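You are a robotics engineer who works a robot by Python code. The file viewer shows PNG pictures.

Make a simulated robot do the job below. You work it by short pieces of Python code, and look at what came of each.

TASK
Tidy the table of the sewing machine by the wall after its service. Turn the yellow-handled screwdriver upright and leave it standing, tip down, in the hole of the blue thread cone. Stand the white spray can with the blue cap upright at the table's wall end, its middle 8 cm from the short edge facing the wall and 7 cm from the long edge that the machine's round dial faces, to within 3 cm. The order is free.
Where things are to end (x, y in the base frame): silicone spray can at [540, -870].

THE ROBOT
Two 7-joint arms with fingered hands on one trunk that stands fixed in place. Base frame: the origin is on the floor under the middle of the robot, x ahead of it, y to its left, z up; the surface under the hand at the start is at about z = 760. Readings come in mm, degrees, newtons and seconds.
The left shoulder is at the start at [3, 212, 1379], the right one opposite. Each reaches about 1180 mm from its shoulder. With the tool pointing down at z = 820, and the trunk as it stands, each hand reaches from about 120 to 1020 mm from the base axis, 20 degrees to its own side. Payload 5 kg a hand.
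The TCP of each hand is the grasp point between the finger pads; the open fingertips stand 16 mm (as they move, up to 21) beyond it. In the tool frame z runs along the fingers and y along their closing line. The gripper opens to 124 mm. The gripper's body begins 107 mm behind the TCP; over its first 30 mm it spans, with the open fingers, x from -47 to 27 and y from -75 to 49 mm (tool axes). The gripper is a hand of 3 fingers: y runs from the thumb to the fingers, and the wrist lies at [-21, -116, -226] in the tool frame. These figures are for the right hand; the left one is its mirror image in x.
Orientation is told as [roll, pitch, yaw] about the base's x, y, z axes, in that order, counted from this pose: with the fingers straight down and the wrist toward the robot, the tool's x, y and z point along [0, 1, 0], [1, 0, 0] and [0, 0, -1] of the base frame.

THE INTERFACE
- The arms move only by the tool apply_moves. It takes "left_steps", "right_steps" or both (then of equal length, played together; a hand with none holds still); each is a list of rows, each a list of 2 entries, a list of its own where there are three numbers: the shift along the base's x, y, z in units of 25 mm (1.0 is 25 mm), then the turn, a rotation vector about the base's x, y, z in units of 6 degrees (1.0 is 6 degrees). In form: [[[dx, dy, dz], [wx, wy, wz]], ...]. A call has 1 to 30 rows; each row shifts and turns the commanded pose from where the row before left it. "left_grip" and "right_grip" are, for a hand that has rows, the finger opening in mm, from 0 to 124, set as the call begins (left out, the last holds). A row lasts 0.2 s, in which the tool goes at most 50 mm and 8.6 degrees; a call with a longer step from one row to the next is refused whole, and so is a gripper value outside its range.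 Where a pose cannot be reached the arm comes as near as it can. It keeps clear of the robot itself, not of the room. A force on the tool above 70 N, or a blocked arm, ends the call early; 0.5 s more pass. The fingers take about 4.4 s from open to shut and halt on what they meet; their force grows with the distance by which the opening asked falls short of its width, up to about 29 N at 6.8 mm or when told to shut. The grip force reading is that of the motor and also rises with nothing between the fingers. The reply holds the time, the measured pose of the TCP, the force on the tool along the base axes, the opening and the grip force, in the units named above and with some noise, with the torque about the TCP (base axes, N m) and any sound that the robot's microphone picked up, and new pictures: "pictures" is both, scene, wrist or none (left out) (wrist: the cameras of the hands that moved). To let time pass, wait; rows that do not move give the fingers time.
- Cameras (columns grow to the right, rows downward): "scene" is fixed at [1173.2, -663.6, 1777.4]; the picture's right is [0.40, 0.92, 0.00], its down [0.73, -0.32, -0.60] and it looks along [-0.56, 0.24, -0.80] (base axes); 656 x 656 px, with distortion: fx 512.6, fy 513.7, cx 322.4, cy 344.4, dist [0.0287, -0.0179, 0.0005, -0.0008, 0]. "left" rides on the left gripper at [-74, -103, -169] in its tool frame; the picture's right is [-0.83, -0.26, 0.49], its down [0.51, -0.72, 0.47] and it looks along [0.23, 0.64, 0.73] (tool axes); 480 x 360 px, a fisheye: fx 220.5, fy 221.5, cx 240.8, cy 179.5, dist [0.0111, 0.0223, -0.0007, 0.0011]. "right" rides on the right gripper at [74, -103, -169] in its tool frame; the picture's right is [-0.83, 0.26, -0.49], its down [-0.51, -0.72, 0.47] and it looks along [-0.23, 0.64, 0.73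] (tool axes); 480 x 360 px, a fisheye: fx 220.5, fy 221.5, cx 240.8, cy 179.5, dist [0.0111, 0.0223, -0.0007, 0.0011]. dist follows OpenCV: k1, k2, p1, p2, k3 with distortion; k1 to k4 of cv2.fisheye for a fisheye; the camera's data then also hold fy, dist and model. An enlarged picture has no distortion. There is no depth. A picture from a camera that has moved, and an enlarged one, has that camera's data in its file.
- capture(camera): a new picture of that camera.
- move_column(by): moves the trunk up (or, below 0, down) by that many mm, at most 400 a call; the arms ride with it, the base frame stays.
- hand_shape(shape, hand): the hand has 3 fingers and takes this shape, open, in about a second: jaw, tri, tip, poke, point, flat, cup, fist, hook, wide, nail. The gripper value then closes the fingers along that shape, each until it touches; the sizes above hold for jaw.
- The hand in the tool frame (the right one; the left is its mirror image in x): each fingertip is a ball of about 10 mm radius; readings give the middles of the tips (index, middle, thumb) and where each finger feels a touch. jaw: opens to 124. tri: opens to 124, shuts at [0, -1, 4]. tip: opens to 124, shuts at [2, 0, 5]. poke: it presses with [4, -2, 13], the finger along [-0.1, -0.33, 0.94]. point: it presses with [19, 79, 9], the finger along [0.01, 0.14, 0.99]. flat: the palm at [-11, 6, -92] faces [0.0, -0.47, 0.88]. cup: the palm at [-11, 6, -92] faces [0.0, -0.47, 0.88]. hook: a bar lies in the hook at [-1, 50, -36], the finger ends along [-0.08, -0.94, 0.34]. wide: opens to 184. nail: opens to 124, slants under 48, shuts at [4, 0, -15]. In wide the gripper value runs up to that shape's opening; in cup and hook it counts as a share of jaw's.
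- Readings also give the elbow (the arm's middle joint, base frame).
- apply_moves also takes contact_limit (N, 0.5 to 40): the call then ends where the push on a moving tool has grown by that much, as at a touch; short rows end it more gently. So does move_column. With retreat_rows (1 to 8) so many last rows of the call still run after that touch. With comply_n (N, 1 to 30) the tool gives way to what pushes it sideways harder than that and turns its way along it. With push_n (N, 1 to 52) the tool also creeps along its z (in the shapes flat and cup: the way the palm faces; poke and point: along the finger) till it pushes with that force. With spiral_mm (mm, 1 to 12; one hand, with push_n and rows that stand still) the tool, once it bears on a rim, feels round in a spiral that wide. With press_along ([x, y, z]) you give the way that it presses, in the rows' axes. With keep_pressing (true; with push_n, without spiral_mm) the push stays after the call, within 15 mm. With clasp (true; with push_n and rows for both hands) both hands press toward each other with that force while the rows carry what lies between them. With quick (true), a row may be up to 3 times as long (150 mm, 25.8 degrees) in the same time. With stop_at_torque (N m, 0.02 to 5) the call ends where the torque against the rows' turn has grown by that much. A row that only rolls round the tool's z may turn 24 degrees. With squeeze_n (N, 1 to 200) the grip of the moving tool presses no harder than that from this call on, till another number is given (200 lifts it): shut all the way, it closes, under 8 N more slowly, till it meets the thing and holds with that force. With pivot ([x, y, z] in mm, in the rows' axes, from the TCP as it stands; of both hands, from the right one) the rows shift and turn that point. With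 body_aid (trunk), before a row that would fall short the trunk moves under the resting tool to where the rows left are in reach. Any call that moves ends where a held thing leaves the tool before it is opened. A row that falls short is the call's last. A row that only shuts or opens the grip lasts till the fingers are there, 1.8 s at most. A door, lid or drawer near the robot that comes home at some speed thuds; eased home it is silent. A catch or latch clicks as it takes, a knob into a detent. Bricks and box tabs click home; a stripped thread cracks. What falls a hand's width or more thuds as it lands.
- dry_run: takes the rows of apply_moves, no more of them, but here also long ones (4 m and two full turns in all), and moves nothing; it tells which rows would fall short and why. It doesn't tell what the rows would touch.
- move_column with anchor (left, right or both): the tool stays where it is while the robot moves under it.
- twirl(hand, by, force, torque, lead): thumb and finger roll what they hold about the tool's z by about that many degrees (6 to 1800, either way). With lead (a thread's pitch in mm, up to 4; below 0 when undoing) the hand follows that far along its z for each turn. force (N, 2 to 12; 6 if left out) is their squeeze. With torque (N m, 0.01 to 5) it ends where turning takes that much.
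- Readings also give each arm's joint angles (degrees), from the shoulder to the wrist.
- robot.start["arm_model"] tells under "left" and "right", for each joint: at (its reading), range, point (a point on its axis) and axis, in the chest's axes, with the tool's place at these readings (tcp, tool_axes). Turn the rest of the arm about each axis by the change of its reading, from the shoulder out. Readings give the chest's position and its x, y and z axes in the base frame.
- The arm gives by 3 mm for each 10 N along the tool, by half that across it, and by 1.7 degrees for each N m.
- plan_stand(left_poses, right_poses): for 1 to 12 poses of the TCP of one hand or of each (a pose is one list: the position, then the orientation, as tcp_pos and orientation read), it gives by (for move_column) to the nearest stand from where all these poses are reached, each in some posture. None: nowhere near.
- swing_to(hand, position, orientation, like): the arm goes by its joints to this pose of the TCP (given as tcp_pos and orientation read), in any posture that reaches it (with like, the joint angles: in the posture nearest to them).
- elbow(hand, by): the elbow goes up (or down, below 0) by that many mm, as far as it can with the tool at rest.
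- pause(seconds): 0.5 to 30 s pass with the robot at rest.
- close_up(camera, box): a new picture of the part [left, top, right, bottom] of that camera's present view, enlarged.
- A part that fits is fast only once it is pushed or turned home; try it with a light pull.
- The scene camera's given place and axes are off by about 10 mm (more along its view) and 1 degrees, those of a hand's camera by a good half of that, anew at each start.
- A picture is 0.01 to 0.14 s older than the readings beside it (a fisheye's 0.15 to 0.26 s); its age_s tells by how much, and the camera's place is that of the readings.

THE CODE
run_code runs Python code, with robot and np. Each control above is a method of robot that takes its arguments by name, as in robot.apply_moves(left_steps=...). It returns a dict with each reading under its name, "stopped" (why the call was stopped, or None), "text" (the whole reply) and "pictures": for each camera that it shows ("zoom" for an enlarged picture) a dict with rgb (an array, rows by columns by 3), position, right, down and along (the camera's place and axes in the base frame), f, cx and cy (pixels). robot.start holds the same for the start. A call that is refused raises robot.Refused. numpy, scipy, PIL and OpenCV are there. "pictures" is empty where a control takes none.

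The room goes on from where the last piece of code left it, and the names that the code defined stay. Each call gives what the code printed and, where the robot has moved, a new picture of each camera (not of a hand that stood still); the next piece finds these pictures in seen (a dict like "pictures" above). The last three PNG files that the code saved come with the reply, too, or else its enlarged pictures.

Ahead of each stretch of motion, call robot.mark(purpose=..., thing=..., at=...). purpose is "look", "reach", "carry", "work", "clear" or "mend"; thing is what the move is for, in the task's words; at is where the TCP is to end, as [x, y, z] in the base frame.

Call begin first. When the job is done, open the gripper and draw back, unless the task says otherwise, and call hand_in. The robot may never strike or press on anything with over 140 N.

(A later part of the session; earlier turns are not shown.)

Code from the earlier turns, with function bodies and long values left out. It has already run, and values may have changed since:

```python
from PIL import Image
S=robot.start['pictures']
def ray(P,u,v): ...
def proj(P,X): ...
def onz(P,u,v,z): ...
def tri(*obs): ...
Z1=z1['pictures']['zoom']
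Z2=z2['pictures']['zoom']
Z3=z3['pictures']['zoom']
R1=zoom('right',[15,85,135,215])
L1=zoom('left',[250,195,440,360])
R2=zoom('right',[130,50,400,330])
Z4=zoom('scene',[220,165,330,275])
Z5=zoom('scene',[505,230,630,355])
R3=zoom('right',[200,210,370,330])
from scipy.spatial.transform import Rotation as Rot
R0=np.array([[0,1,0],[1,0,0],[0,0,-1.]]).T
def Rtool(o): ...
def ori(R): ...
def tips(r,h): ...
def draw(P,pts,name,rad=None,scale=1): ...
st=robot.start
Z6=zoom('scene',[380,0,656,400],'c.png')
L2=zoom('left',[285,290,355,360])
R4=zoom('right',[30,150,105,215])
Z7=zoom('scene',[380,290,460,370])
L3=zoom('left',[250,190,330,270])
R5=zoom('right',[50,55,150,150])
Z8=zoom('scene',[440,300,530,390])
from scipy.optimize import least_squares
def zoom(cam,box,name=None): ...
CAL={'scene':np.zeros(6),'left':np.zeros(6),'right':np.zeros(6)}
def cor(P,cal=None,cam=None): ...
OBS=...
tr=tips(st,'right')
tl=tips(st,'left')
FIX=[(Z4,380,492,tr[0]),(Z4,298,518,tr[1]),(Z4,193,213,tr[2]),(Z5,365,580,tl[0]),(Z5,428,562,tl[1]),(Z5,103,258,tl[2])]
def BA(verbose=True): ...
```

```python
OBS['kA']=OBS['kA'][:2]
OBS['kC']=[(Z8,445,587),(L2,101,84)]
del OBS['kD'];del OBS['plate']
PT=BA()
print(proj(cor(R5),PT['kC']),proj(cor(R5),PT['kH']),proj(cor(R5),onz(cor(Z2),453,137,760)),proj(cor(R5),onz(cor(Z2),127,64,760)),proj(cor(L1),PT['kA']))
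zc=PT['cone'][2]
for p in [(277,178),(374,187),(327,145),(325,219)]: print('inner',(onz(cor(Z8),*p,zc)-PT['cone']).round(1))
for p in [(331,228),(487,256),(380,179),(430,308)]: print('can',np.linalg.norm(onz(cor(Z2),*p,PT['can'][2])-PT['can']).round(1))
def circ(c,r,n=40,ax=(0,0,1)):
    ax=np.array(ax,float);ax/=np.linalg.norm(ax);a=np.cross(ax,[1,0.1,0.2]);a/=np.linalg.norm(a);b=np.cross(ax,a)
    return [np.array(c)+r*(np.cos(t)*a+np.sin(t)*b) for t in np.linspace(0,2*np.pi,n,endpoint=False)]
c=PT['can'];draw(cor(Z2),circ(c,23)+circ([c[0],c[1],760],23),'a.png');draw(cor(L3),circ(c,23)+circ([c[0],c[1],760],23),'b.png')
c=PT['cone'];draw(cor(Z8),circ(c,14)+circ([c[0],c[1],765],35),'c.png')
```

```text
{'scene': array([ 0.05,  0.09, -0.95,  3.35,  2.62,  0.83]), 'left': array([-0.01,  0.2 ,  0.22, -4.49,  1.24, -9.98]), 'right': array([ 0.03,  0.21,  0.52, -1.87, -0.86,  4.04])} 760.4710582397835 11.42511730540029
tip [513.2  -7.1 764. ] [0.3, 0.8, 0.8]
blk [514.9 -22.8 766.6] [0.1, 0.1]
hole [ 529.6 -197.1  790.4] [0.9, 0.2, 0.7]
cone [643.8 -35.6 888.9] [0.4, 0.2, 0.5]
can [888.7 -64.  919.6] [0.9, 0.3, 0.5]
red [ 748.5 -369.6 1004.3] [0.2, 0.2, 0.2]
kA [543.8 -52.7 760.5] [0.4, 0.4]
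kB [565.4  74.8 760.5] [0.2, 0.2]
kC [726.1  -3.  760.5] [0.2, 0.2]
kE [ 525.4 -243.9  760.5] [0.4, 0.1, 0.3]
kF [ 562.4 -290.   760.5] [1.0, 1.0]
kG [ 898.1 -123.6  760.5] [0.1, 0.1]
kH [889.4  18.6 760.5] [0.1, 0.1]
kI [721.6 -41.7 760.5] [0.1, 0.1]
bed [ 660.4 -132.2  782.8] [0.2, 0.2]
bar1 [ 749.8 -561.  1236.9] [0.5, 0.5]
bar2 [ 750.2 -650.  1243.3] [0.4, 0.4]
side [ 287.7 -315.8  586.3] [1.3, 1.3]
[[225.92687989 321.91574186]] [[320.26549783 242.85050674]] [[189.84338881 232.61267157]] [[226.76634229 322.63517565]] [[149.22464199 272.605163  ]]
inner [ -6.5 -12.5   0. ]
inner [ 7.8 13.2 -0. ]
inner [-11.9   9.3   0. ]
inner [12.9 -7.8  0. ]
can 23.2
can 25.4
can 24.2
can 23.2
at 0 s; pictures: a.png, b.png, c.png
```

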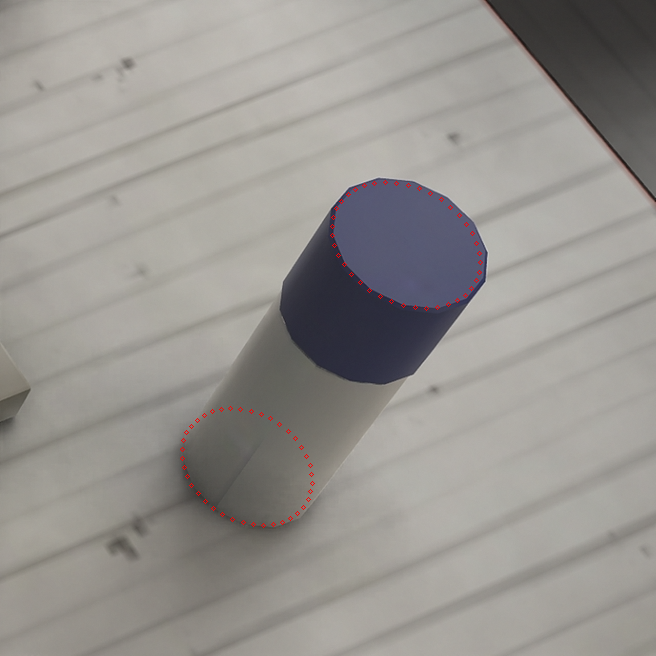

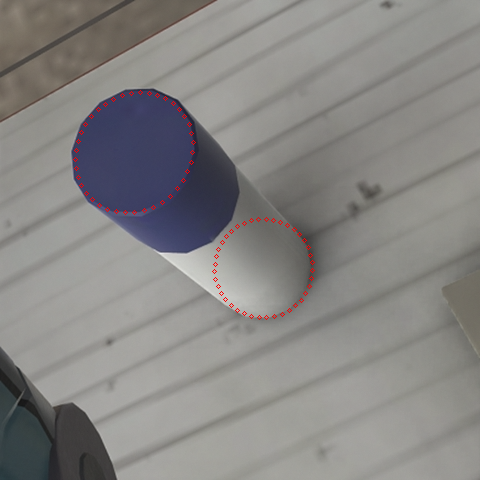

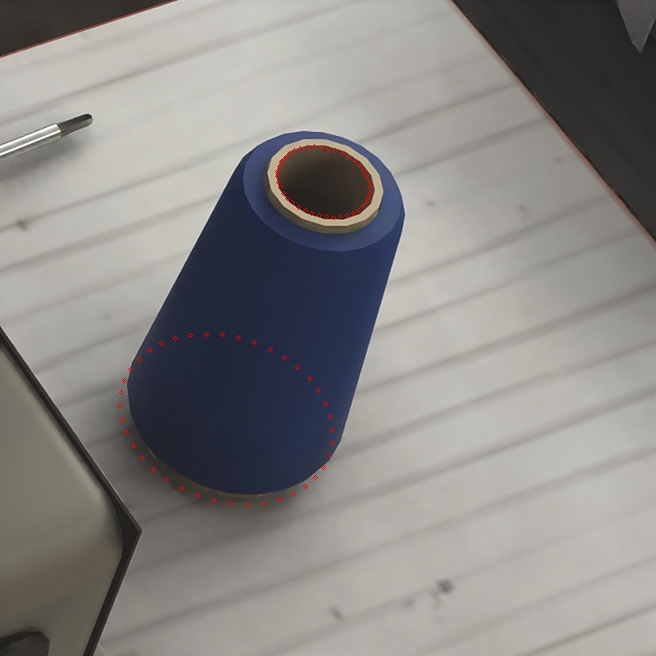

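```python
def mid_ray(P,a,b):
    o,d1=ray(cor(P),*a);_,d2=ray(cor(P),*b);d=d1+d2;d/=np.linalg.norm(d)
    return o,d,np.arccos(d1@d2)/2
rays=[mid_ray(Z7,*p) for p in [((298,284),(325,371)),((190,318),(228,416)),((75,361),(110,468)),((342,311),(342,311)),((557,228),(557,228)),((595,214),(595,214))]]
rays+=[mid_ray(R4,*p) for p in [((262,208),(246,249)),((345,232),(325,284)),((415,256),(397,306)),((238,222),(238,222)),((75,165),(75,165)),((46,156),(46,156))]]
def res(p):
    a=np.array([p[0],0,p[1]]);u=np.array([p[2],-200,p[3]])-a;u/=np.linalg.norm(u)
    return [(o-a)@np.cross(d,u)/np.linalg.norm(np.cross(d,u)) for o,d,_ in rays]
s=least_squares(res,[513,764,530,777]);print(s.x,np.round(s.fun,1))
a=np.array([s.x[0],0,s.x[1]]);u=np.array([s.x[2],-200,s.x[3]])-a;u/=np.linalg.norm(u)
def along(o,d):
    t=np.linalg.lstsq(np.stack([u,-d],1),o-a,rcond=None)[0];return t
for o,d,h in rays:
    t=along(o,d);print(t[0].round(1),(a+u*t[0]).round(1),(h*t[1]).round(1))
print('end',along(*ray(cor(R4),431,285)), 'neck',along(*ray(cor(R4),283,238)),'rear yellow',along(*ray(cor(R4),383,272)))
SA,SU=a,u;print(u,np.degrees(np.arctan2(u[0],-u[1])),np.degrees(np.arcsin(u[2])))
```

```text
[512.54748546 764.84758611 532.1591322  776.21257383] [-0.4  0.  -0.2  0.9  0.  -0.3  0.1  0.7 -0.4 -0.4 -0.3  0.3]
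117.7 [ 524.  -116.9  771.5] 14.0
155.6 [ 527.7 -154.7  773.6] 16.0
198.2 [ 531.9 -197.   776. ] 16.9
105.6 [ 522.8 -104.9  770.8] 0.0
22.9 [514.8 -22.8 766.1] 0.0
8.0 [513.3  -8.  765.3] 0.0
115.6 [ 523.8 -114.9  771.4] 13.2
161.3 [ 528.3 -160.3  774. ] 17.1
202.4 [ 532.3 -201.1  776.3] 16.7
106.6 [ 522.9 -105.9  770.9] 0.0
22.7 [514.8 -22.5 766.1] 0.0
8.9 [513.4  -8.8 765.4] 0.0
end [216.13913193 605.41832425] neck [131.38054116 636.73874709] rear yellow [188.4392017  614.54937704]
[ 0.09743448 -0.99363897  0.05646347] 5.6004186141326375 3.2368401823669997
at 0 s; pictures: none, as the robot has not moved
```

```python
for z in (550,600,650,700,750):
    print(z,onz(cor(Z6),140,197,z).round(),onz(cor(Z6),350,470,z).round(),onz(cor(R5),424,97,z).round(),onz(cor(R5),330,138,z).round(),'pile foot',onz(cor(Z6),310,343,z).round(),onz(cor(R5),160,163,z).round())
for y in (350,450,550):
    for p in [(340,95),(520,280)]:
        o,d=ray(cor(Z6),*p);print(y,p,(o+d*(y-o[1])/d[1]).round())
def rows_between(p0,Ra,p1,Rb,n=None,vmax=40,wmax=7):
    rv=Rot.from_matrix(Rb@Ra.T).as_rotvec(degrees=True);dp=np.array(p1,float)-p0
    n=n or int(max(1,np.ceil(np.linalg.norm(dp)/vmax),np.ceil(np.linalg.norm(rv)/wmax)))
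    return [[list(dp/n/25),list(rv/n/6)] for _ in range(n)]
def Rz(a): return Rot.from_euler('z',a,degrees=True).as_matrix()
# grasp frame: tool x along the screwdriver toward the tip
xg=-SU;yg=np.cross([0,0,-1],xg);yg/=np.linalg.norm(yg);zg=np.cross(xg,yg)
Rg=np.stack([xg,yg,zg],1);print(ori(Rg))
G=SA+SU*180;print(G)
def Rins(a):
    a=np.radians(a);return np.stack([[0,0,-1],[-np.sin(a),np.cos(a),0],[np.cos(a),np.sin(a),0]],1)
p0=np.array(st['left_tcp_pos'])
for a in (-85,-70,-55,-40):
    W=[(p0,R0),(G+[0,0,100],Rg),(G+[0,0,4],Rg),(G+[0,0,150],Rg),(np.array([644,-36,1090]),Rins(a)),(np.array([644,-36,930]),Rins(a))]
    rows=sum([rows_between(*W[i],*W[i+1],n=4) for i in range(len(W)-1)],[])
    r=robot.dry_run(left_steps=rows);print(a,ori(Rins(a)),r)
```

```text
550 [-779.  314.  550.] [299. 279. 550.] [1630.  331.  550.] [1331.  325.  550.] pile foot [-73. 415. 550.] [1057.  388.  550.]
600 [-700.  275.  600.] [335. 241. 600.] [1548.  284.  600.] [1268.  279.  600.] pile foot [-22. 371. 600.] [1012.  338.  600.]
650 [-620.  235.  650.] [371. 203. 650.] [1466.  238.  650.] [1205.  233.  650.] pile foot [ 29. 327. 650.] [966. 288. 650.]
700 [-540.  195.  700.] [406. 164. 700.] [1383.  192.  700.] [1142.  187.  700.] pile foot [ 80. 283. 700.] [921. 238. 700.]
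750 [-460.  155.  750.] [442. 126. 750.] [1301.  145.  750.] [1079.  141.  750.] pile foot [131. 239. 750.] [875. 188. 750.]
350 (340, 95) [ -90.  350. 1092.]
350 (520, 280) [ 417.  350. 1041.]
450 (340, 95) [-216.  450. 1025.]
450 (520, 280) [342. 450. 968.]
550 (340, 95) [-341.  550.  957.]
550 (520, 280) [267. 550. 895.]
[-3.23684018e+00  1.27222187e-14  5.60041861e+00]
[ 530.08569224 -178.85501416  775.01101131]
-85 [-90.   0.   5.] {'stopped': None, 'text': 'every row is in reach\nleft fingertips at the last pose, as now bent (base frame): [[715.0, -35.0, 939.0], [715.0, -36.0, 914.0], [573.0, -45.0, 930.0]]', 'every row is in reach': '', 'left fingertips at the last pose, as now bent (base frame)': [[715.0, -35.0, 939.0], [715.0, -36.0, 914.0], [573.0, -45.0, 930.0]], 'pictures': {}}
-70 [-90.   0.  20.] {'stopped': None, 'text': 'every row is in reach\nleft fingertips at the last pose, as now bent (base frame): [[712.0, -17.0, 939.0], [713.0, -17.0, 914.0], [577.0, -64.0, 930.0]]', 'every row is in reach': '', 'left fingertips at the last pose, as now bent (base frame)': [[712.0, -17.0, 939.0], [713.0, -17.0, 914.0], [577.0, -64.0, 930.0]], 'pictures': {}}
-55 [-90.   0.  35.] {'stopped': None, 'text': 'every row is in reach\nleft fingertips at the last pose, as now bent (base frame): [[705.0, 0.0, 939.0], [705.0, 0.0, 914.0], [586.0, -80.0, 930.0]]', 'every row is in reach': '', 'left fingertips at the last pose, as now bent (base frame)': [[705.0, 0.0, 939.0], [705.0, 0.0, 914.0], [586.0, -80.0, 930.0]], 'pictures': {}}
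-40 [-90.   0.  50.] {'stopped': None, 'text': 'every row is in reach\nleft fingertips at the last pose, as now bent (base frame): [[693.0, 15.0, 939.0], [694.0, 14.0, 914.0], [600.0, -93.0, 930.0]]', 'every row is in reach': '', 'left fingertips at the last pose, as now bent (base frame)': [[693.0, 15.0, 939.0], [694.0, 14.0, 914.0], [600.0, -93.0, 930.0]], 'pictures': {}}
at 0 s; pictures: scene
```

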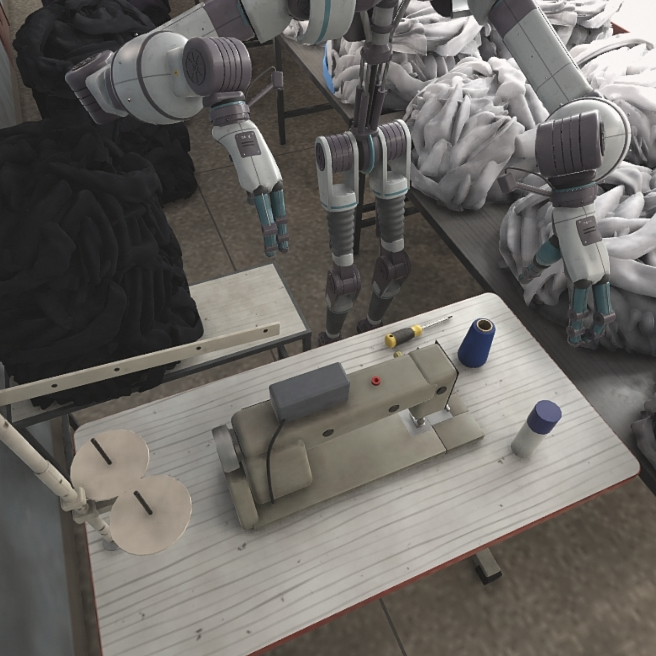

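```python
print('knob',tri((cor(R2),56,167),(cor(L1),277,128),(cor(Z7),130,530)))
from scipy.spatial.transform import Slerp
from math import comb
def bez(P,s):
    P=np.array(P,float);n=len(P)-1
    return sum(comb(n,i)*((1-s)**(n-i)*s**i)[:,None]*P[i] for i in range(n+1))
def path(P,Rs,rs=None,v=38,w=7,ease=True,nmin=2):
    s=np.linspace(0,1,400);X=bez(P,s)
    rs=rs or list(np.linspace(0,1,len(Rs)))
    sl=Slerp(rs,Rot.from_matrix(np.array(Rs)));Rf=lambda q: sl(np.clip(q,rs[0],rs[-1]))
    Q=Rf(s)
    cost=np.maximum(np.linalg.norm(np.diff(X,axis=0),axis=1)/v,np.degrees((Q[1:]*Q[:-1].inv()).magnitude())/w)
    C=np.r_[0,np.cumsum(cost+1e-9)]
    n=max(nmin,int(np.ceil(C[-1]+(1.8 if ease else 0))))
    wt=np.ones(n)
    if ease:
        for i,k in enumerate((.35,.75)):
            if i<n: wt[i]=min(wt[i],k);wt[-1-i]=min(wt[-1-i],k)
    c=np.r_[0,np.cumsum(wt)]/wt.sum()*C[-1];q=np.interp(c,C,s)
    X=bez(P,q);Q=Rf(q)
    rows=[[[float(x) for x in (X[i+1]-X[i])/25],[float(x) for x in (Q[i+1]*Q[i].inv()).as_rotvec(degrees=True)/6]] for i in range(n)]
    return rows,X,Q
last=dict(st)
def pose(h): return np.array(last[h+'_tcp_pos'],float),Rtool(last[h+'_orientation'])
def go(h,rows,grip=None,**k):
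    kw={h+'_steps':rows}
    if grip is not None: kw[h+'_grip']=grip
    r=robot.apply_moves(**kw,**k);last.update(r)
    print('\n'.join(l for l in r['text'].split('\n') if not l.startswith('right_' if h=='left' else 'left_')));return r
p,R=pose('left');pre=G+[0,0,75]
rows,X,Q=path([p,[590,-120,1110],pre+[0,0,150],pre],[R,Rg])
print(X.round())
robot.mark(purpose='reach',thing='yellow-handled screwdriver',at=[float(x) for x in G+[0,0,8]])
r=go('left',rows,grip=58)
```

```text
knob (array([ 655.8, -266.5,  911.1]), [1.0, 0.5, 1.3])
[[ 794.  -74. 1124.]
 [ 782.  -77. 1123.]
 [ 755.  -83. 1120.]
 [ 721.  -93. 1113.]
 [ 687. -103. 1104.]
 [ 655. -114. 1091.]
 [ 625. -126. 1073.]
 [ 598. -138. 1051.]
 [ 575. -149. 1025.]
 [ 558. -159.  994.]
 [ 545. -167.  961.]
 [ 536. -174.  926.]
 [ 532. -177.  890.]
 [ 530. -179.  863.]
 [ 530. -179.  850.]]
t: 3.3
left_tcp_pos: [529.1, -181.4, 850.0]
left_orientation: [-3.3, 0.3, 5.7]
left_force: [-0.5, -0.1, -0.1]
left_moment: [0.03, 0.0, -0.01]
left_width: 57.3
left_grip_force: 0.1
left_shape: jaw
left_fingertips: [[-8.0, 38.0, 4.4], [15.1, 37.9, 5.2], [0.5, -40.3, 3.9]]
left_joint angles: [48.7, 11.6, -77.9, 102.7, 7.3, -93.2, 84.9]
left_elbow: [327.4, 275.5, 1028.6]
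left joints allow a turn about the tool's z of: [260.0, -40.0]
trunk travel left (down, up): [-563.0, 0.0]
chest position: [-16.6, -0.3, 1380.8]
chest axes: [[0.993, 0.0, -0.1179], [0.0, 1.0, 0.0], [0.1179, 0.0, 0.993]]
at 3 s; pictures: scene, left
```

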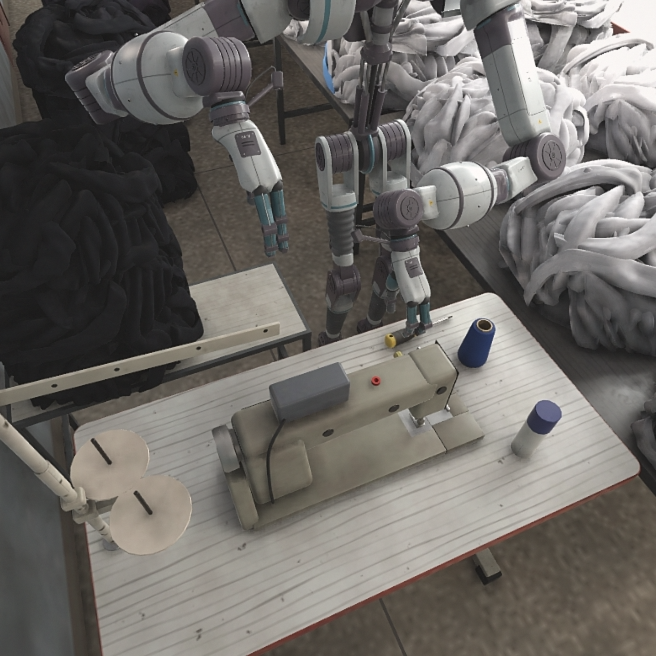

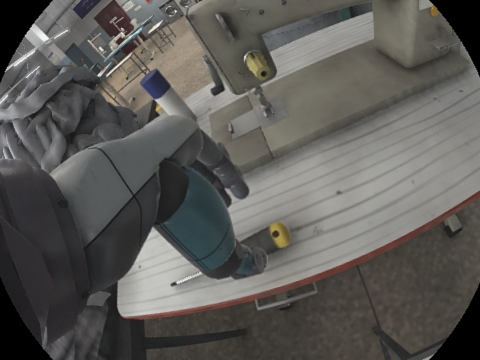

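```python
L4=zoom('left',[160,170,330,320])
draw(cor(L4),[PT['tip'],PT['hole'],PT['kE'],PT['kA']]+list(tips(last,'left')),'a.png',scale=2)
Z9=zoom('scene',[370,270,470,370]);draw(cor(Z9),tips(last,'left'),'b.png',10)
R6=zoom('right',[0,0,200,200],'c.png')
```

```text
at 3 s; pictures: a.png, b.png, c.png
```

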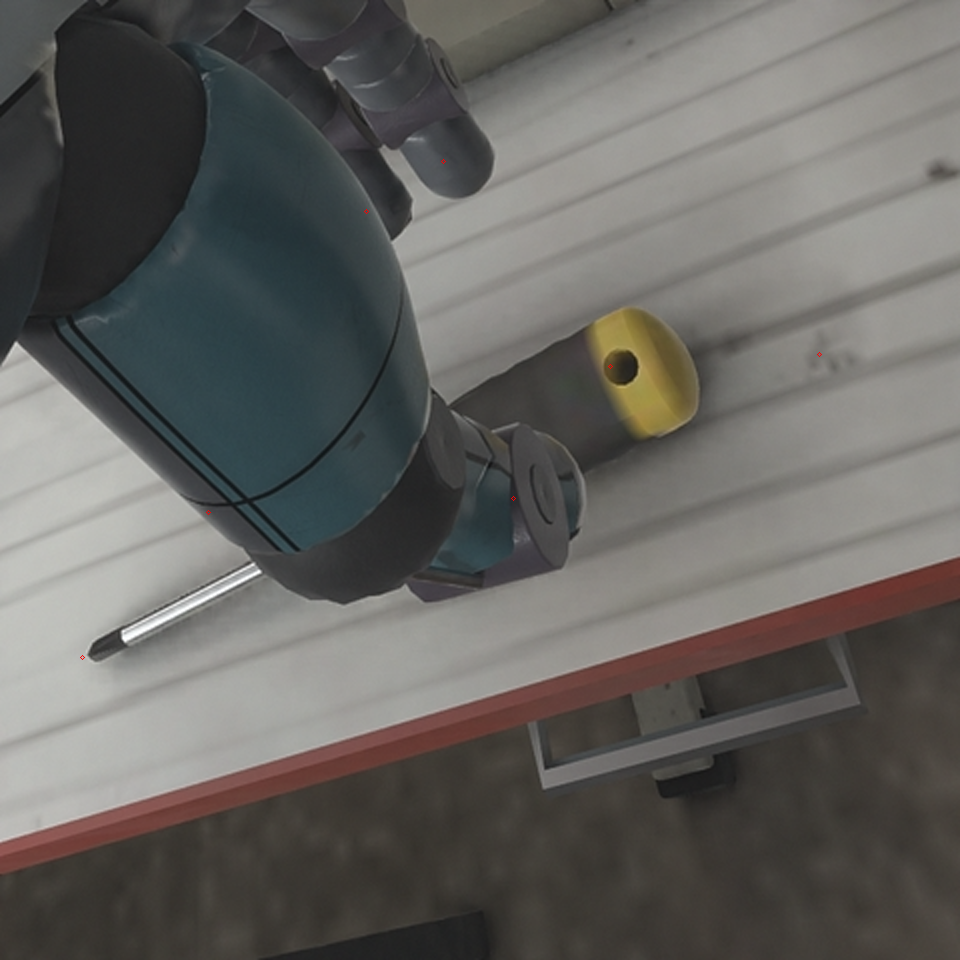

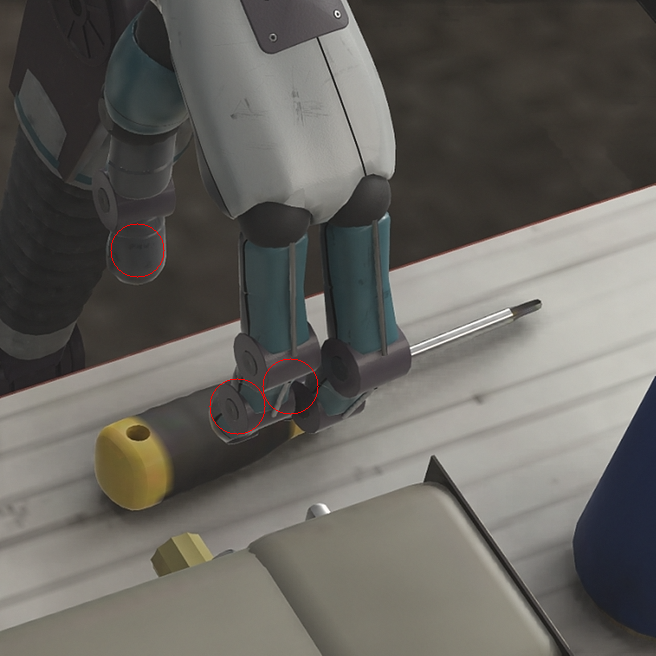

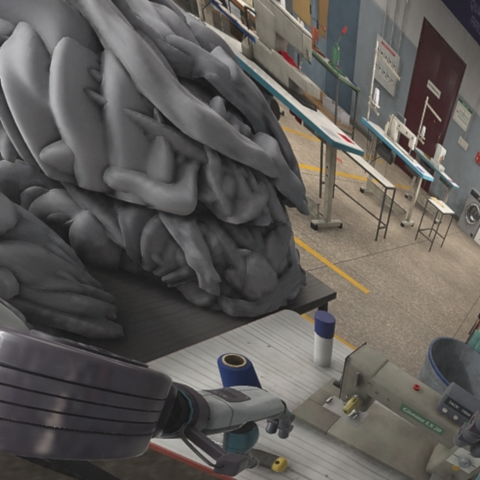

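```python
p,R=pose('left');tg=np.array([530.0,-180.5,779.0])
rows,X,Q=path([p,tg],[R,R],v=22)
r=go('left',rows)
r=go('left',[[[0,0,0],[0,0,0]]],grip=0)
```

```text
t: 4.9
left_tcp_pos: [531.5, -177.7, 780.1]
left_orientation: [-3.3, 0.3, 5.7]
left_force: [-0.4, 0.1, 1.3]
left_moment: [-0.02, -0.01, 0.01]
left_width: 57.7
left_grip_force: 0.1
left_shape: jaw
left_fingertips: [[-8.0, 38.0, 4.4], [15.1, 37.9, 5.2], [0.5, -40.3, 3.9]]
left_touch: [-, -, [-1.5, -29.9, 5.4]]
left_joint angles: [45.7, 11.7, -80.0, 96.5, 4.1, -86.1, 86.4]
left_elbow: [308.8, 275.5, 1012.1]
left joints allow a turn about the tool's z of: [90.0, -50.0]
trunk travel left (down, up): [-563.0, 0.0]
chest position: [-17.0, -0.3, 1381.1]
chest axes: [[0.9932, 0.0, -0.1161], [0.0, 1.0, 0.0], [0.1161, 0.0, 0.9932]]
t: 8.1
left_tcp_pos: [531.4, -177.8, 779.8]
left_orientation: [-3.4, 0.2, 5.7]
left_force: [2.2, 0.1, 2.2]
left_mean force: [-0.13, -0.19, 0.41]
left_moment: [0.0, 0.01, 0.03]
left_width: 7.2
left_grip_force: 29.5
left_shape: jaw
left_fingertips: [[-9.4, 6.1, 6.6], [16.0, 1.8, 2.5], [3.5, -31.1, 3.1]]
left_touch: [[-6.9, 0.2, 6.5], [18.2, -4.9, 8.2], [3.3, -22.6, 4.3]]
left_joint angles: [45.7, 11.7, -79.9, 96.6, 4.1, -86.1, 86.4]
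left_elbow: [308.8, 275.5, 1012.1]
left joints allow a turn about the tool's z of: [90.0, -50.0]
trunk travel left (down, up): [-563.0, 0.0]
chest position: [-17.2, -0.2, 1381.1]
chest axes: [[0.9933, 0.0, -0.1155], [0.0, 1.0, -0.0001], [0.1155, 0.0001, 0.9933]]
at 8 s; pictures: scene, left
```

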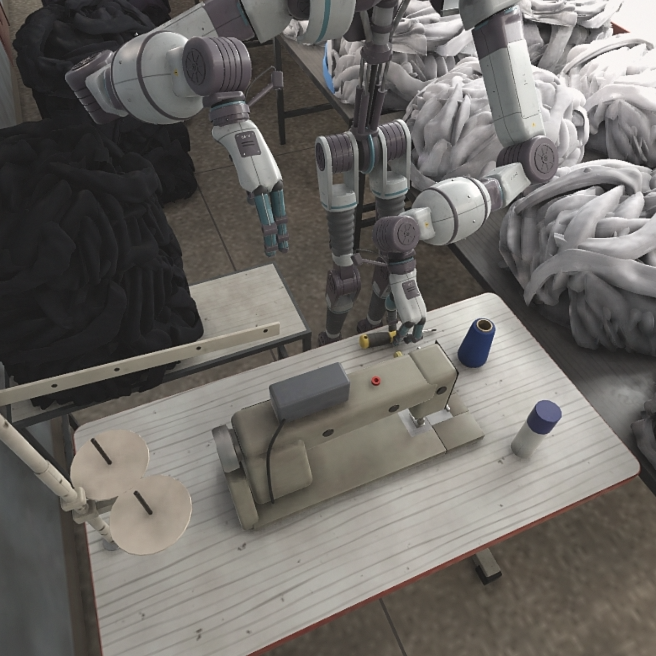

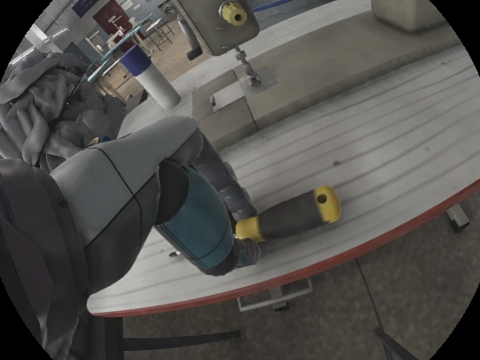

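```python
L5=zoom('left',[160,140,350,310])
draw(cor(L5),[PT['tip'],PT['hole'],PT['kE'],PT['kF']]+list(tips(last,'left')),'a.png',scale=2)
Z10=zoom('scene',[350,280,450,380]);draw(cor(Z10),tips(last,'left'),'b.png',10)
R7=zoom('right',[45,150,135,235]);draw(cor(R7),tips(last,'left'),'c.png',10,scale=2)
```

```text
at 8 s; pictures: a.png, b.png, c.png
```

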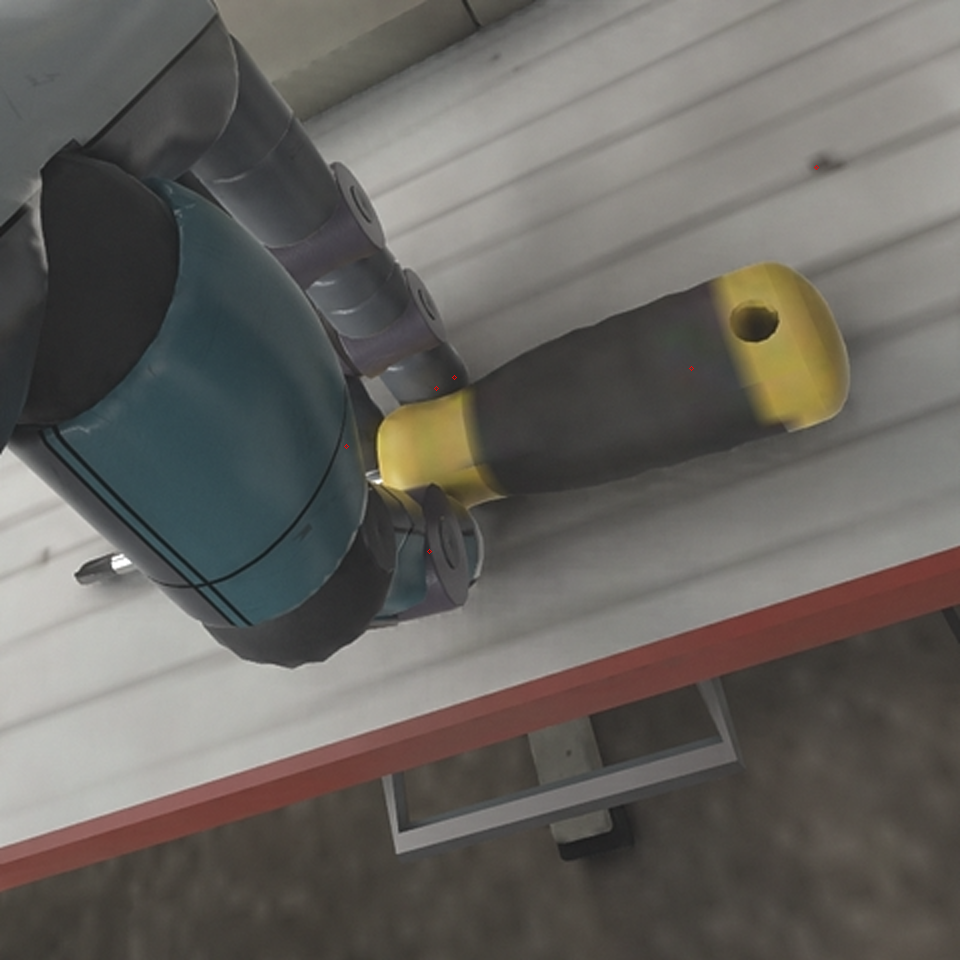

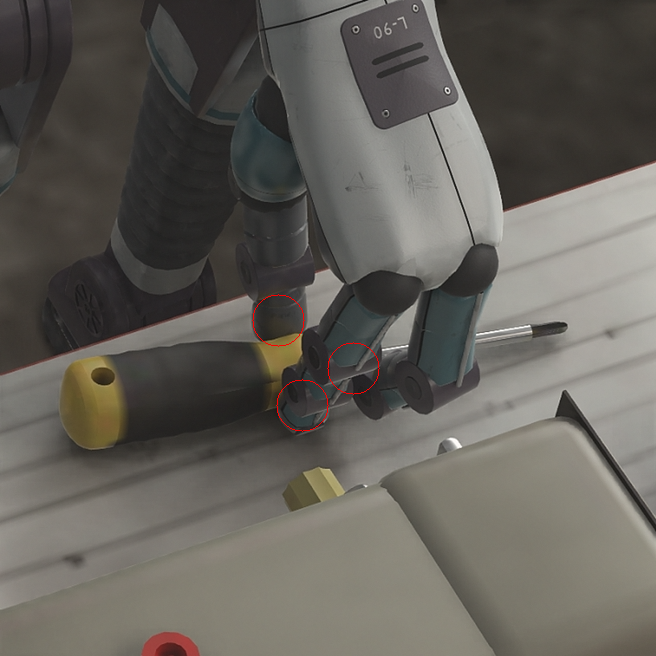

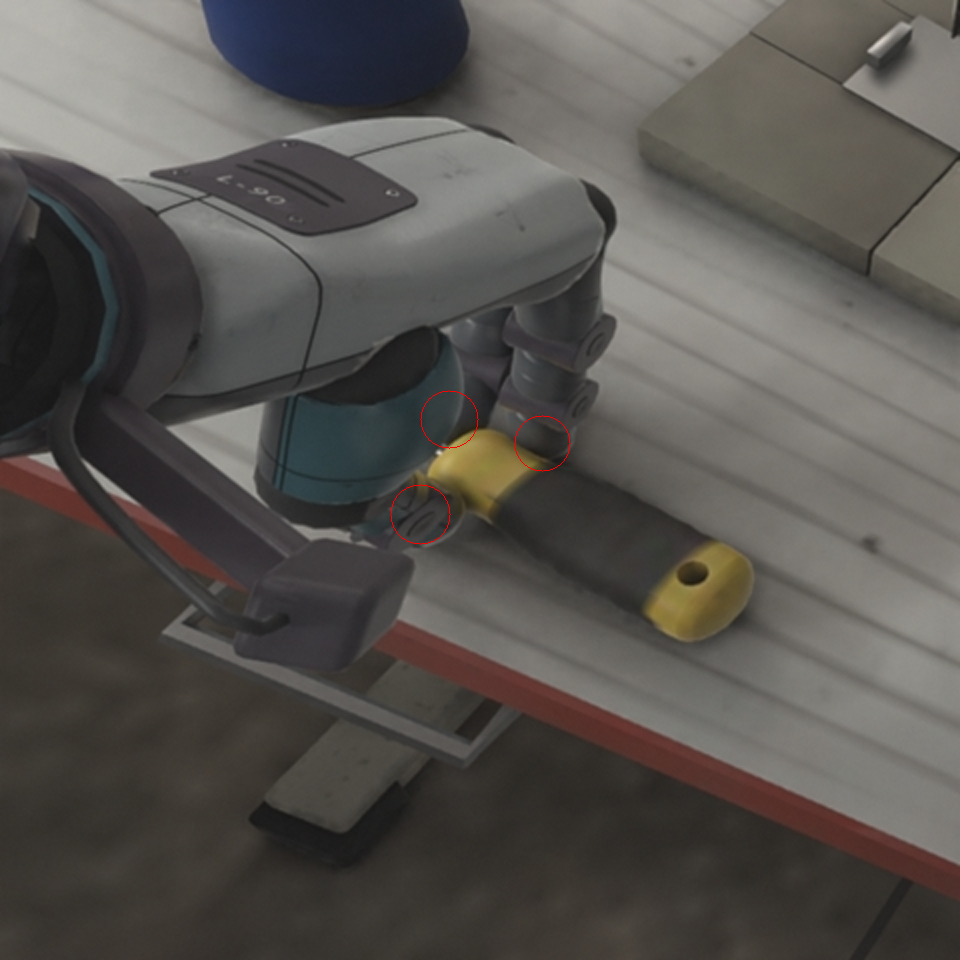

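```python
print('hole',tri((cor(L5),754/2,321/2),(cor(Z10),103,376),(cor(R7),692/2,573/2)))
print('tip',tri((cor(L5),75/2,577/2),(cor(Z10),567,326)))
p,R=pose('left')
robot.mark(purpose='mend',thing='yellow-handled screwdriver',at=[518,-245,779])
r=go('left',[[[0,0,0],[0,0,0]]],grip=60)
L6=zoom('left',[160,140,350,310]);draw(cor(L6),[],'a.png',scale=2)
Z11=zoom('scene',[350,280,450,380],'b.png')
R8=zoom('right',[45,150,135,235]);draw(cor(R8),[],'c.png',10,scale=2)
```

```text
hole (array([ 512.8, -258.7,  796.3]), [0.3, 0.7, 1.0])
tip (array([533.7, -65.9, 760.4]), [1.0, 1.0])
t: 10.2
left_tcp_pos: [531.1, -177.6, 781.0]
left_orientation: [-3.3, 0.3, 5.6]
left_force: [-0.8, -0.3, 1.1]
left_mean force: [0.26, -0.03, 0.98]
left_moment: [0.01, -0.02, 0.01]
left_width: 63.1
left_grip_force: 0.1
left_shape: jaw
left_fingertips: [[-8.1, 38.5, 5.1], [16.5, 38.9, 4.2], [-0.8, -45.7, 3.3]]
left_joint angles: [45.7, 11.7, -80.0, 96.5, 4.1, -86.1, 86.4]
left_elbow: [308.8, 275.5, 1012.1]
left joints allow a turn about the tool's z of: [90.0, -50.0]
trunk travel left (down, up): [-563.0, 0.0]
chest position: [-16.9, -0.3, 1381.1]
chest axes: [[0.9932, 0.0, -0.1162], [0.0, 1.0, 0.0], [0.1162, 0.0, 0.9932]]
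at 10 s; pictures: scene, left, a.png, b.png, c.png
```

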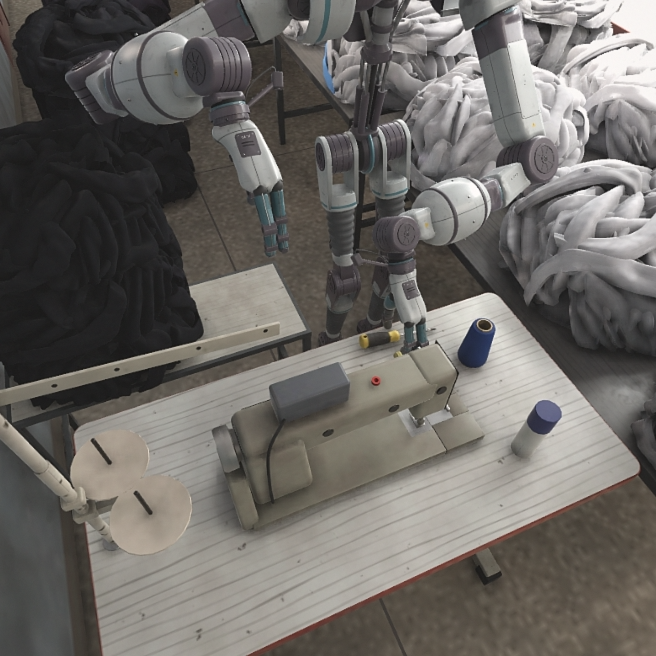

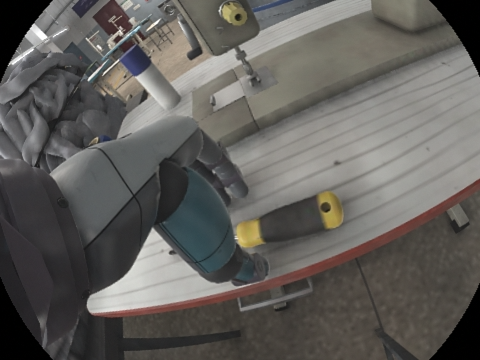

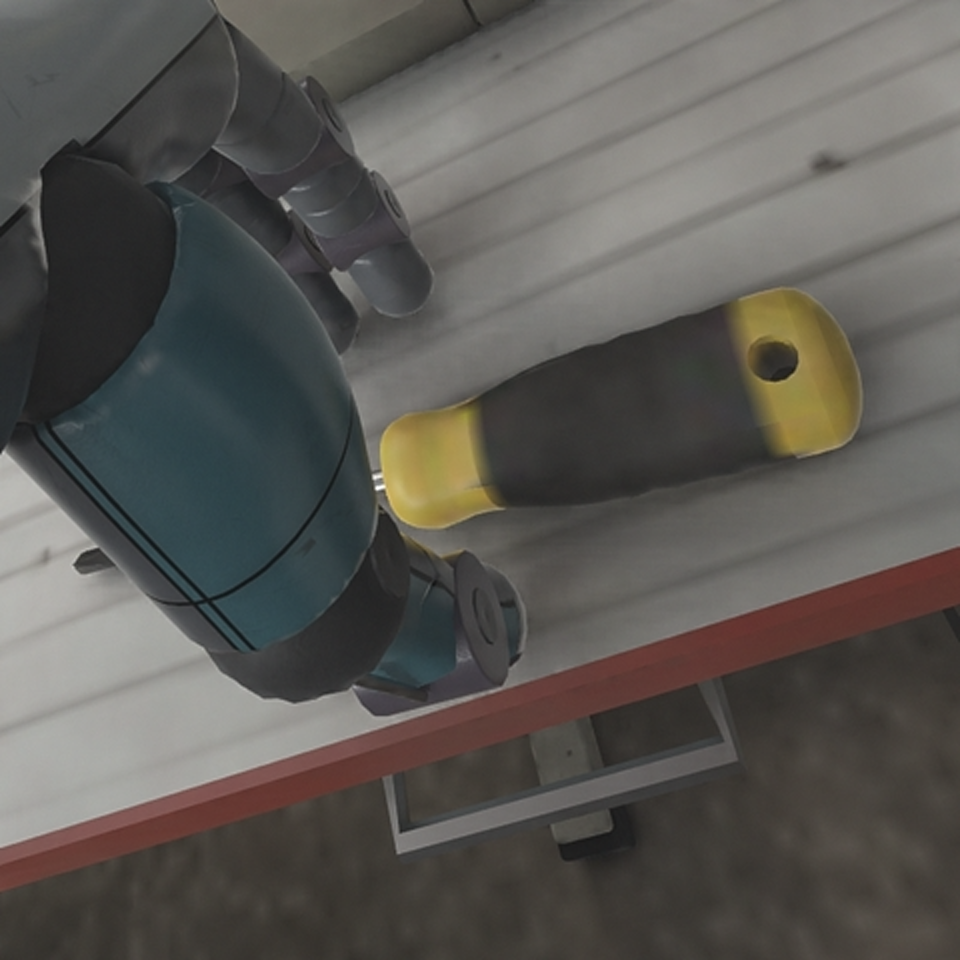

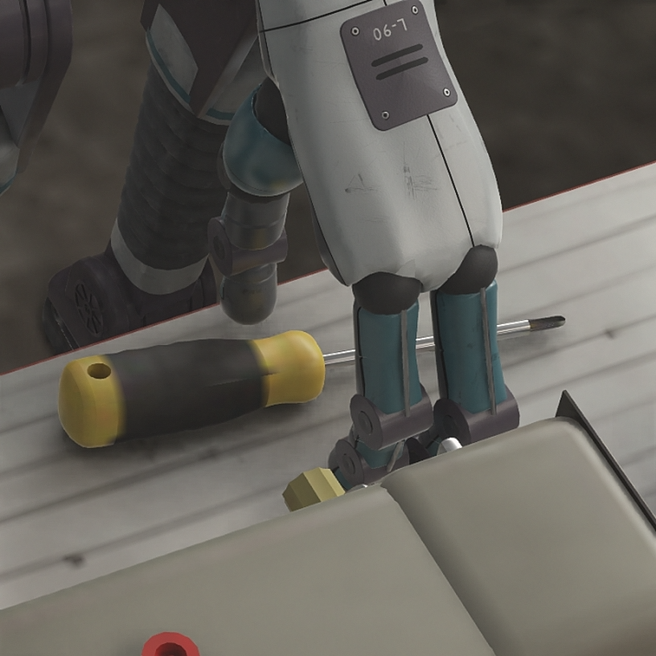

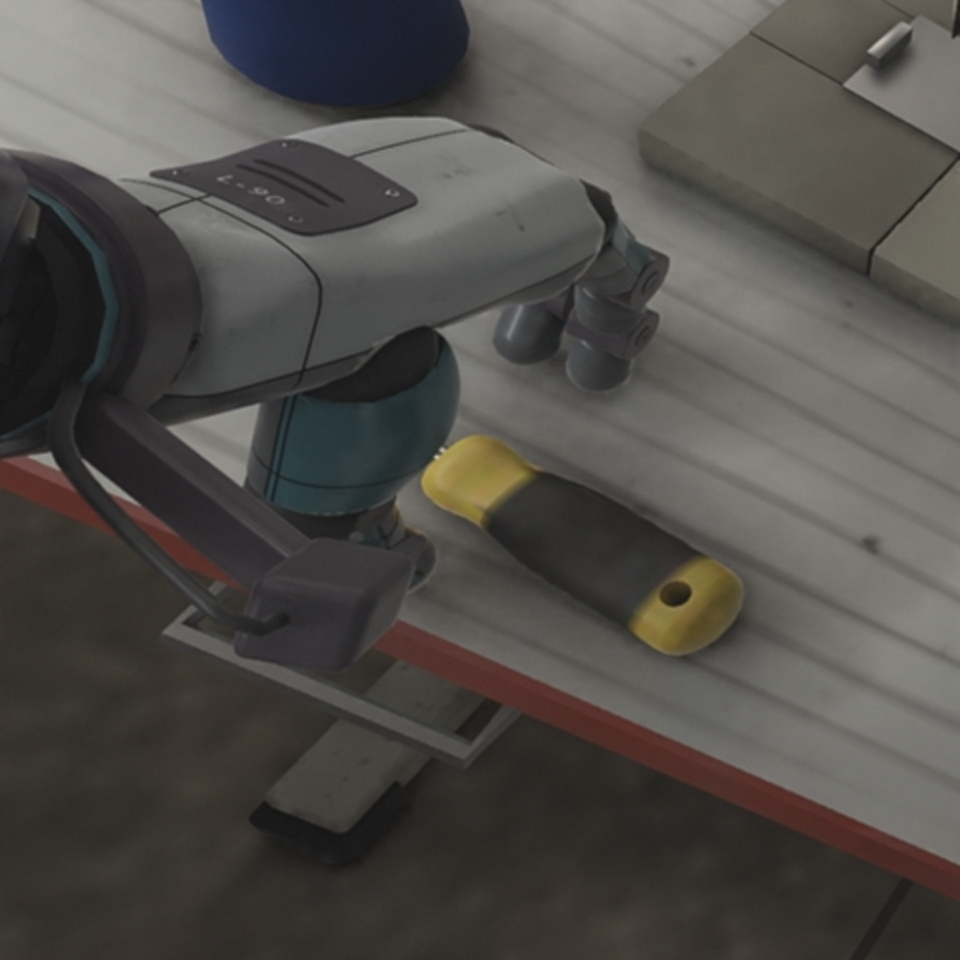

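```python
OBS['hole'].append((L4,620/2,367/2));OBS['tip'].append((L4,88/2,655/2));OBS['kF']+= [(L4,940/2,169/2),(L6,826/2,162/2),(Z11,72,560),(R8,869/2,543/2)]
OBS['kE'].append((L4,828/2,356/2));OBS['kA']+=[(L6,45/2,556/2),(Z11,612,334)]
OBS['hole2']=[(L6,773/2,358/2),(Z11,99,370),(R8,675/2,594/2)]
OBS['tip2']=[(L6,73/2,566/2),(Z11,565,320)]
PT=BA()
def fit_axis(pairs,A0,B0):
    rays=[mid_ray(*p) for p in pairs]
    A0=np.array(A0,float);B0=np.array(B0,float);u0=(B0-A0)/np.linalg.norm(B0-A0)
    e1=np.cross(u0,[1,.1,.1]);e1/=np.linalg.norm(e1);e2=np.cross(u0,e1)
    def un(p):
        a=A0+p[0]*e1+p[1]*e2;b=B0+p[2]*e1+p[3]*e2;return a,(b-a)/np.linalg.norm(b-a)
    def res(p):
        a,u=un(p);return [(o-a)@np.cross(d,u)/np.linalg.norm(np.cross(d,u)) for o,d,_ in rays]
    s=least_squares(res,np.zeros(4));a,u=un(s.x)
    for (o,d,h),e in zip(rays,s.fun):
        t=np.linalg.lstsq(np.stack([u,-d],1),o-a,rcond=None)[0];print(t[0].round(1),(a+u*t[0]).round(1),'r',(h*t[1]).round(1),'err',e.round(1))
    return a,u
h=lambda *p: tuple(x/2 for x in p)
SA,SU=fit_axis([(L6,h(412,412),h(432,529)),(L6,h(472,402),h(492,510)),(L6,h(530,368),h(555,505)),(L6,h(595,344),h(628,498)),(L6,h(670,322),h(705,478)),(L6,h(765,291),h(810,457)),(L6,h(379,483),h(379,483)),(L6,h(73,566),h(73,566)),
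 (Z11,(296,331),(304,402)),(Z11,(190,339),(200,423)),(Z11,(88,356),(100,447)),(Z11,(340,357),(340,357)),(Z11,(565,320),(565,320)),
 (R8,h(490,437),h(442,507)),(R8,h(615,500),h(560,590)),(R8,h(725,563),h(668,655))],PT['tip2'],PT['hole2']-[0,0,15])
print(SA,SU,np.degrees(np.arctan2(SU[0],-SU[1])),np.degrees(np.arcsin(SU[2])))
```

```text
{'scene': array([ 0.12, -0.03, -1.01,  5.35,  4.15, -0.92]), 'left': array([-0.13,  0.38, -0.01, -7.12,  1.74, -9.58]), 'right': array([ 0.03,  0.16,  0.3 , -0.53, -1.07,  2.83])} 759.3113094553373 15.70114310892596
tip [512.   -7.4 763.1] [0.5, 0.8, 1.0, 0.7]
blk [513.3 -22.6 765.4] [0.1, 0.1]
hole [ 528.5 -197.6  789.6] [0.7, 0.2, 0.7, 0.1]
cone [642.9 -34.7 887.8] [0.2, 0.2, 0.3]
can [888.5 -62.6 918.7] [0.6, 0.3, 0.3]
red [ 749.2 -369.5 1004.2] [0.4, 0.2, 0.4]
kA [542.  -52.3 759.3] [0.4, 0.3, 0.4, 0.3]
kB [563.7  75.2 759.3] [0.3, 0.3]
kC [725.1  -2.4 759.3] [0.2, 0.2]
kE [ 524.3 -244.3  759.4] [0.7, 0.4, 0.5, 0.4]
kF [ 561.3 -291.   759.3] [1.1, 1.0, 0.5, 0.2, 1.3, 0.7]
kG [ 897.8 -122.8  759.3] [0.2, 0.2]
kH [888.6  19.5 759.3] [0.1, 0.1]
kI [720.7 -41.2 759.3] [0.1, 0.1]
bed [ 659.6 -132.   781.7] [0.2, 0.2]
bar1 [ 751.6 -561.3 1238. ] [0.5, 0.5]
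bar2 [ 752.1 -650.4 1244.6] [0.2, 0.2]
side [ 286.1 -317.7  585.6] [1.9, 1.9]
hole2 [ 505.4 -257.8  790.8] [0.2, 0.1, 0.2]
tip2 [532.6 -67.8 764.5] [0.5, 0.5]
110.5 [ 518.7 -177.2  771. ] r 13.5 err -0.2
126.0 [ 516.8 -192.5  772. ] r 12.2 err 0.2
141.1 [ 514.9 -207.5  772.9] r 15.0 err -0.5
157.0 [ 512.8 -223.2  773.9] r 16.5 err 0.1
173.7 [ 510.7 -239.8  775. ] r 16.3 err 0.1
194.1 [ 508.1 -259.9  776.3] r 16.8 err 0.3
98.6 [ 520.2 -165.5  770.2] r 0.0 err 0.1
-0.7 [532.9 -67.1 764. ] r 0.0 err -0.0
111.1 [ 518.7 -177.8  771. ] r 13.6 err -0.6
153.5 [ 513.3 -219.8  773.7] r 16.0 err 0.7
194.1 [ 508.1 -260.   776.3] r 17.2 err -0.4
94.5 [ 520.8 -161.4  770. ] r 0.0 err 0.4
0.7 [532.7 -68.5 764. ] r 0.0 err -0.2
110.1 [ 518.8 -176.8  771. ] r 13.0 err 0.3
155.4 [ 513.  -221.7  773.8] r 16.4 err 0.1
196.6 [ 507.8 -262.4  776.5] r 16.9 err -0.4
[532.75858188 -67.81877745 763.99727987] [-0.12685652 -0.98989521  0.06336327] -7.302734671044966 3.6328817609425736
at 10 s; pictures: none, as the robot has not moved
```

```python
xg=-SU;yg=np.cross([0,0,-1],xg);yg/=np.linalg.norm(yg);zg=np.cross(xg,yg)
Rg=np.stack([xg,yg,zg],1);G=SA+SU*175-zg*4.0;print(G,ori(Rg))
p,R=pose('left')
robot.mark(purpose='mend',thing='yellow-handled screwdriver',at=[float(x) for x in G])
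rows,X,Q=path([p,(p+G)/2+[-4,0,8],G],[R,Rg],v=20,w=5)
r=go('left',rows)
L7=zoom('left',[160,140,350,310]);draw(cor(L7),[PT['hole2'],PT['tip2']]+list(tips(last,'left')),'a.png',scale=2)
p,R=pose('left');print('axis pt in tool',R.T@(SA+SU*175-p))
```

```text
[ 510.59090731 -240.79904129  779.07781453] [-3.63288176  0.         -7.30273467]
t: 11.8
left_tcp_pos: [510.8, -241.3, 776.5]
left_orientation: [-3.3, 0.0, -7.3]
left_force: [0.4, 0.2, -0.2]
left_moment: [0.04, 0.02, 0.0]
left_width: 60.4
left_grip_force: 0.1
left_shape: jaw
left_fingertips: [[-8.1, 38.5, 5.1], [16.5, 38.9, 4.2], [0.1, -40.7, 2.6]]
left_joint angles: [47.4, 7.9, -83.5, 93.9, 5.8, -79.5, 79.3]
left_elbow: [319.9, 243.3, 1017.0]
left joints allow a turn about the tool's z of: [80.0, -80.0]
trunk travel left (down, up): [-563.0, 0.0]
chest position: [-16.6, -0.5, 1380.9]
chest axes: [[0.9931, 0.0, -0.1176], [0.0, 1.0, 0.0002], [0.1176, -0.0002, 0.9931]]
axis pt in tool [ 0.2979212  -0.2710641   1.39931837]
at 12 s; pictures: scene, left, a.png
```

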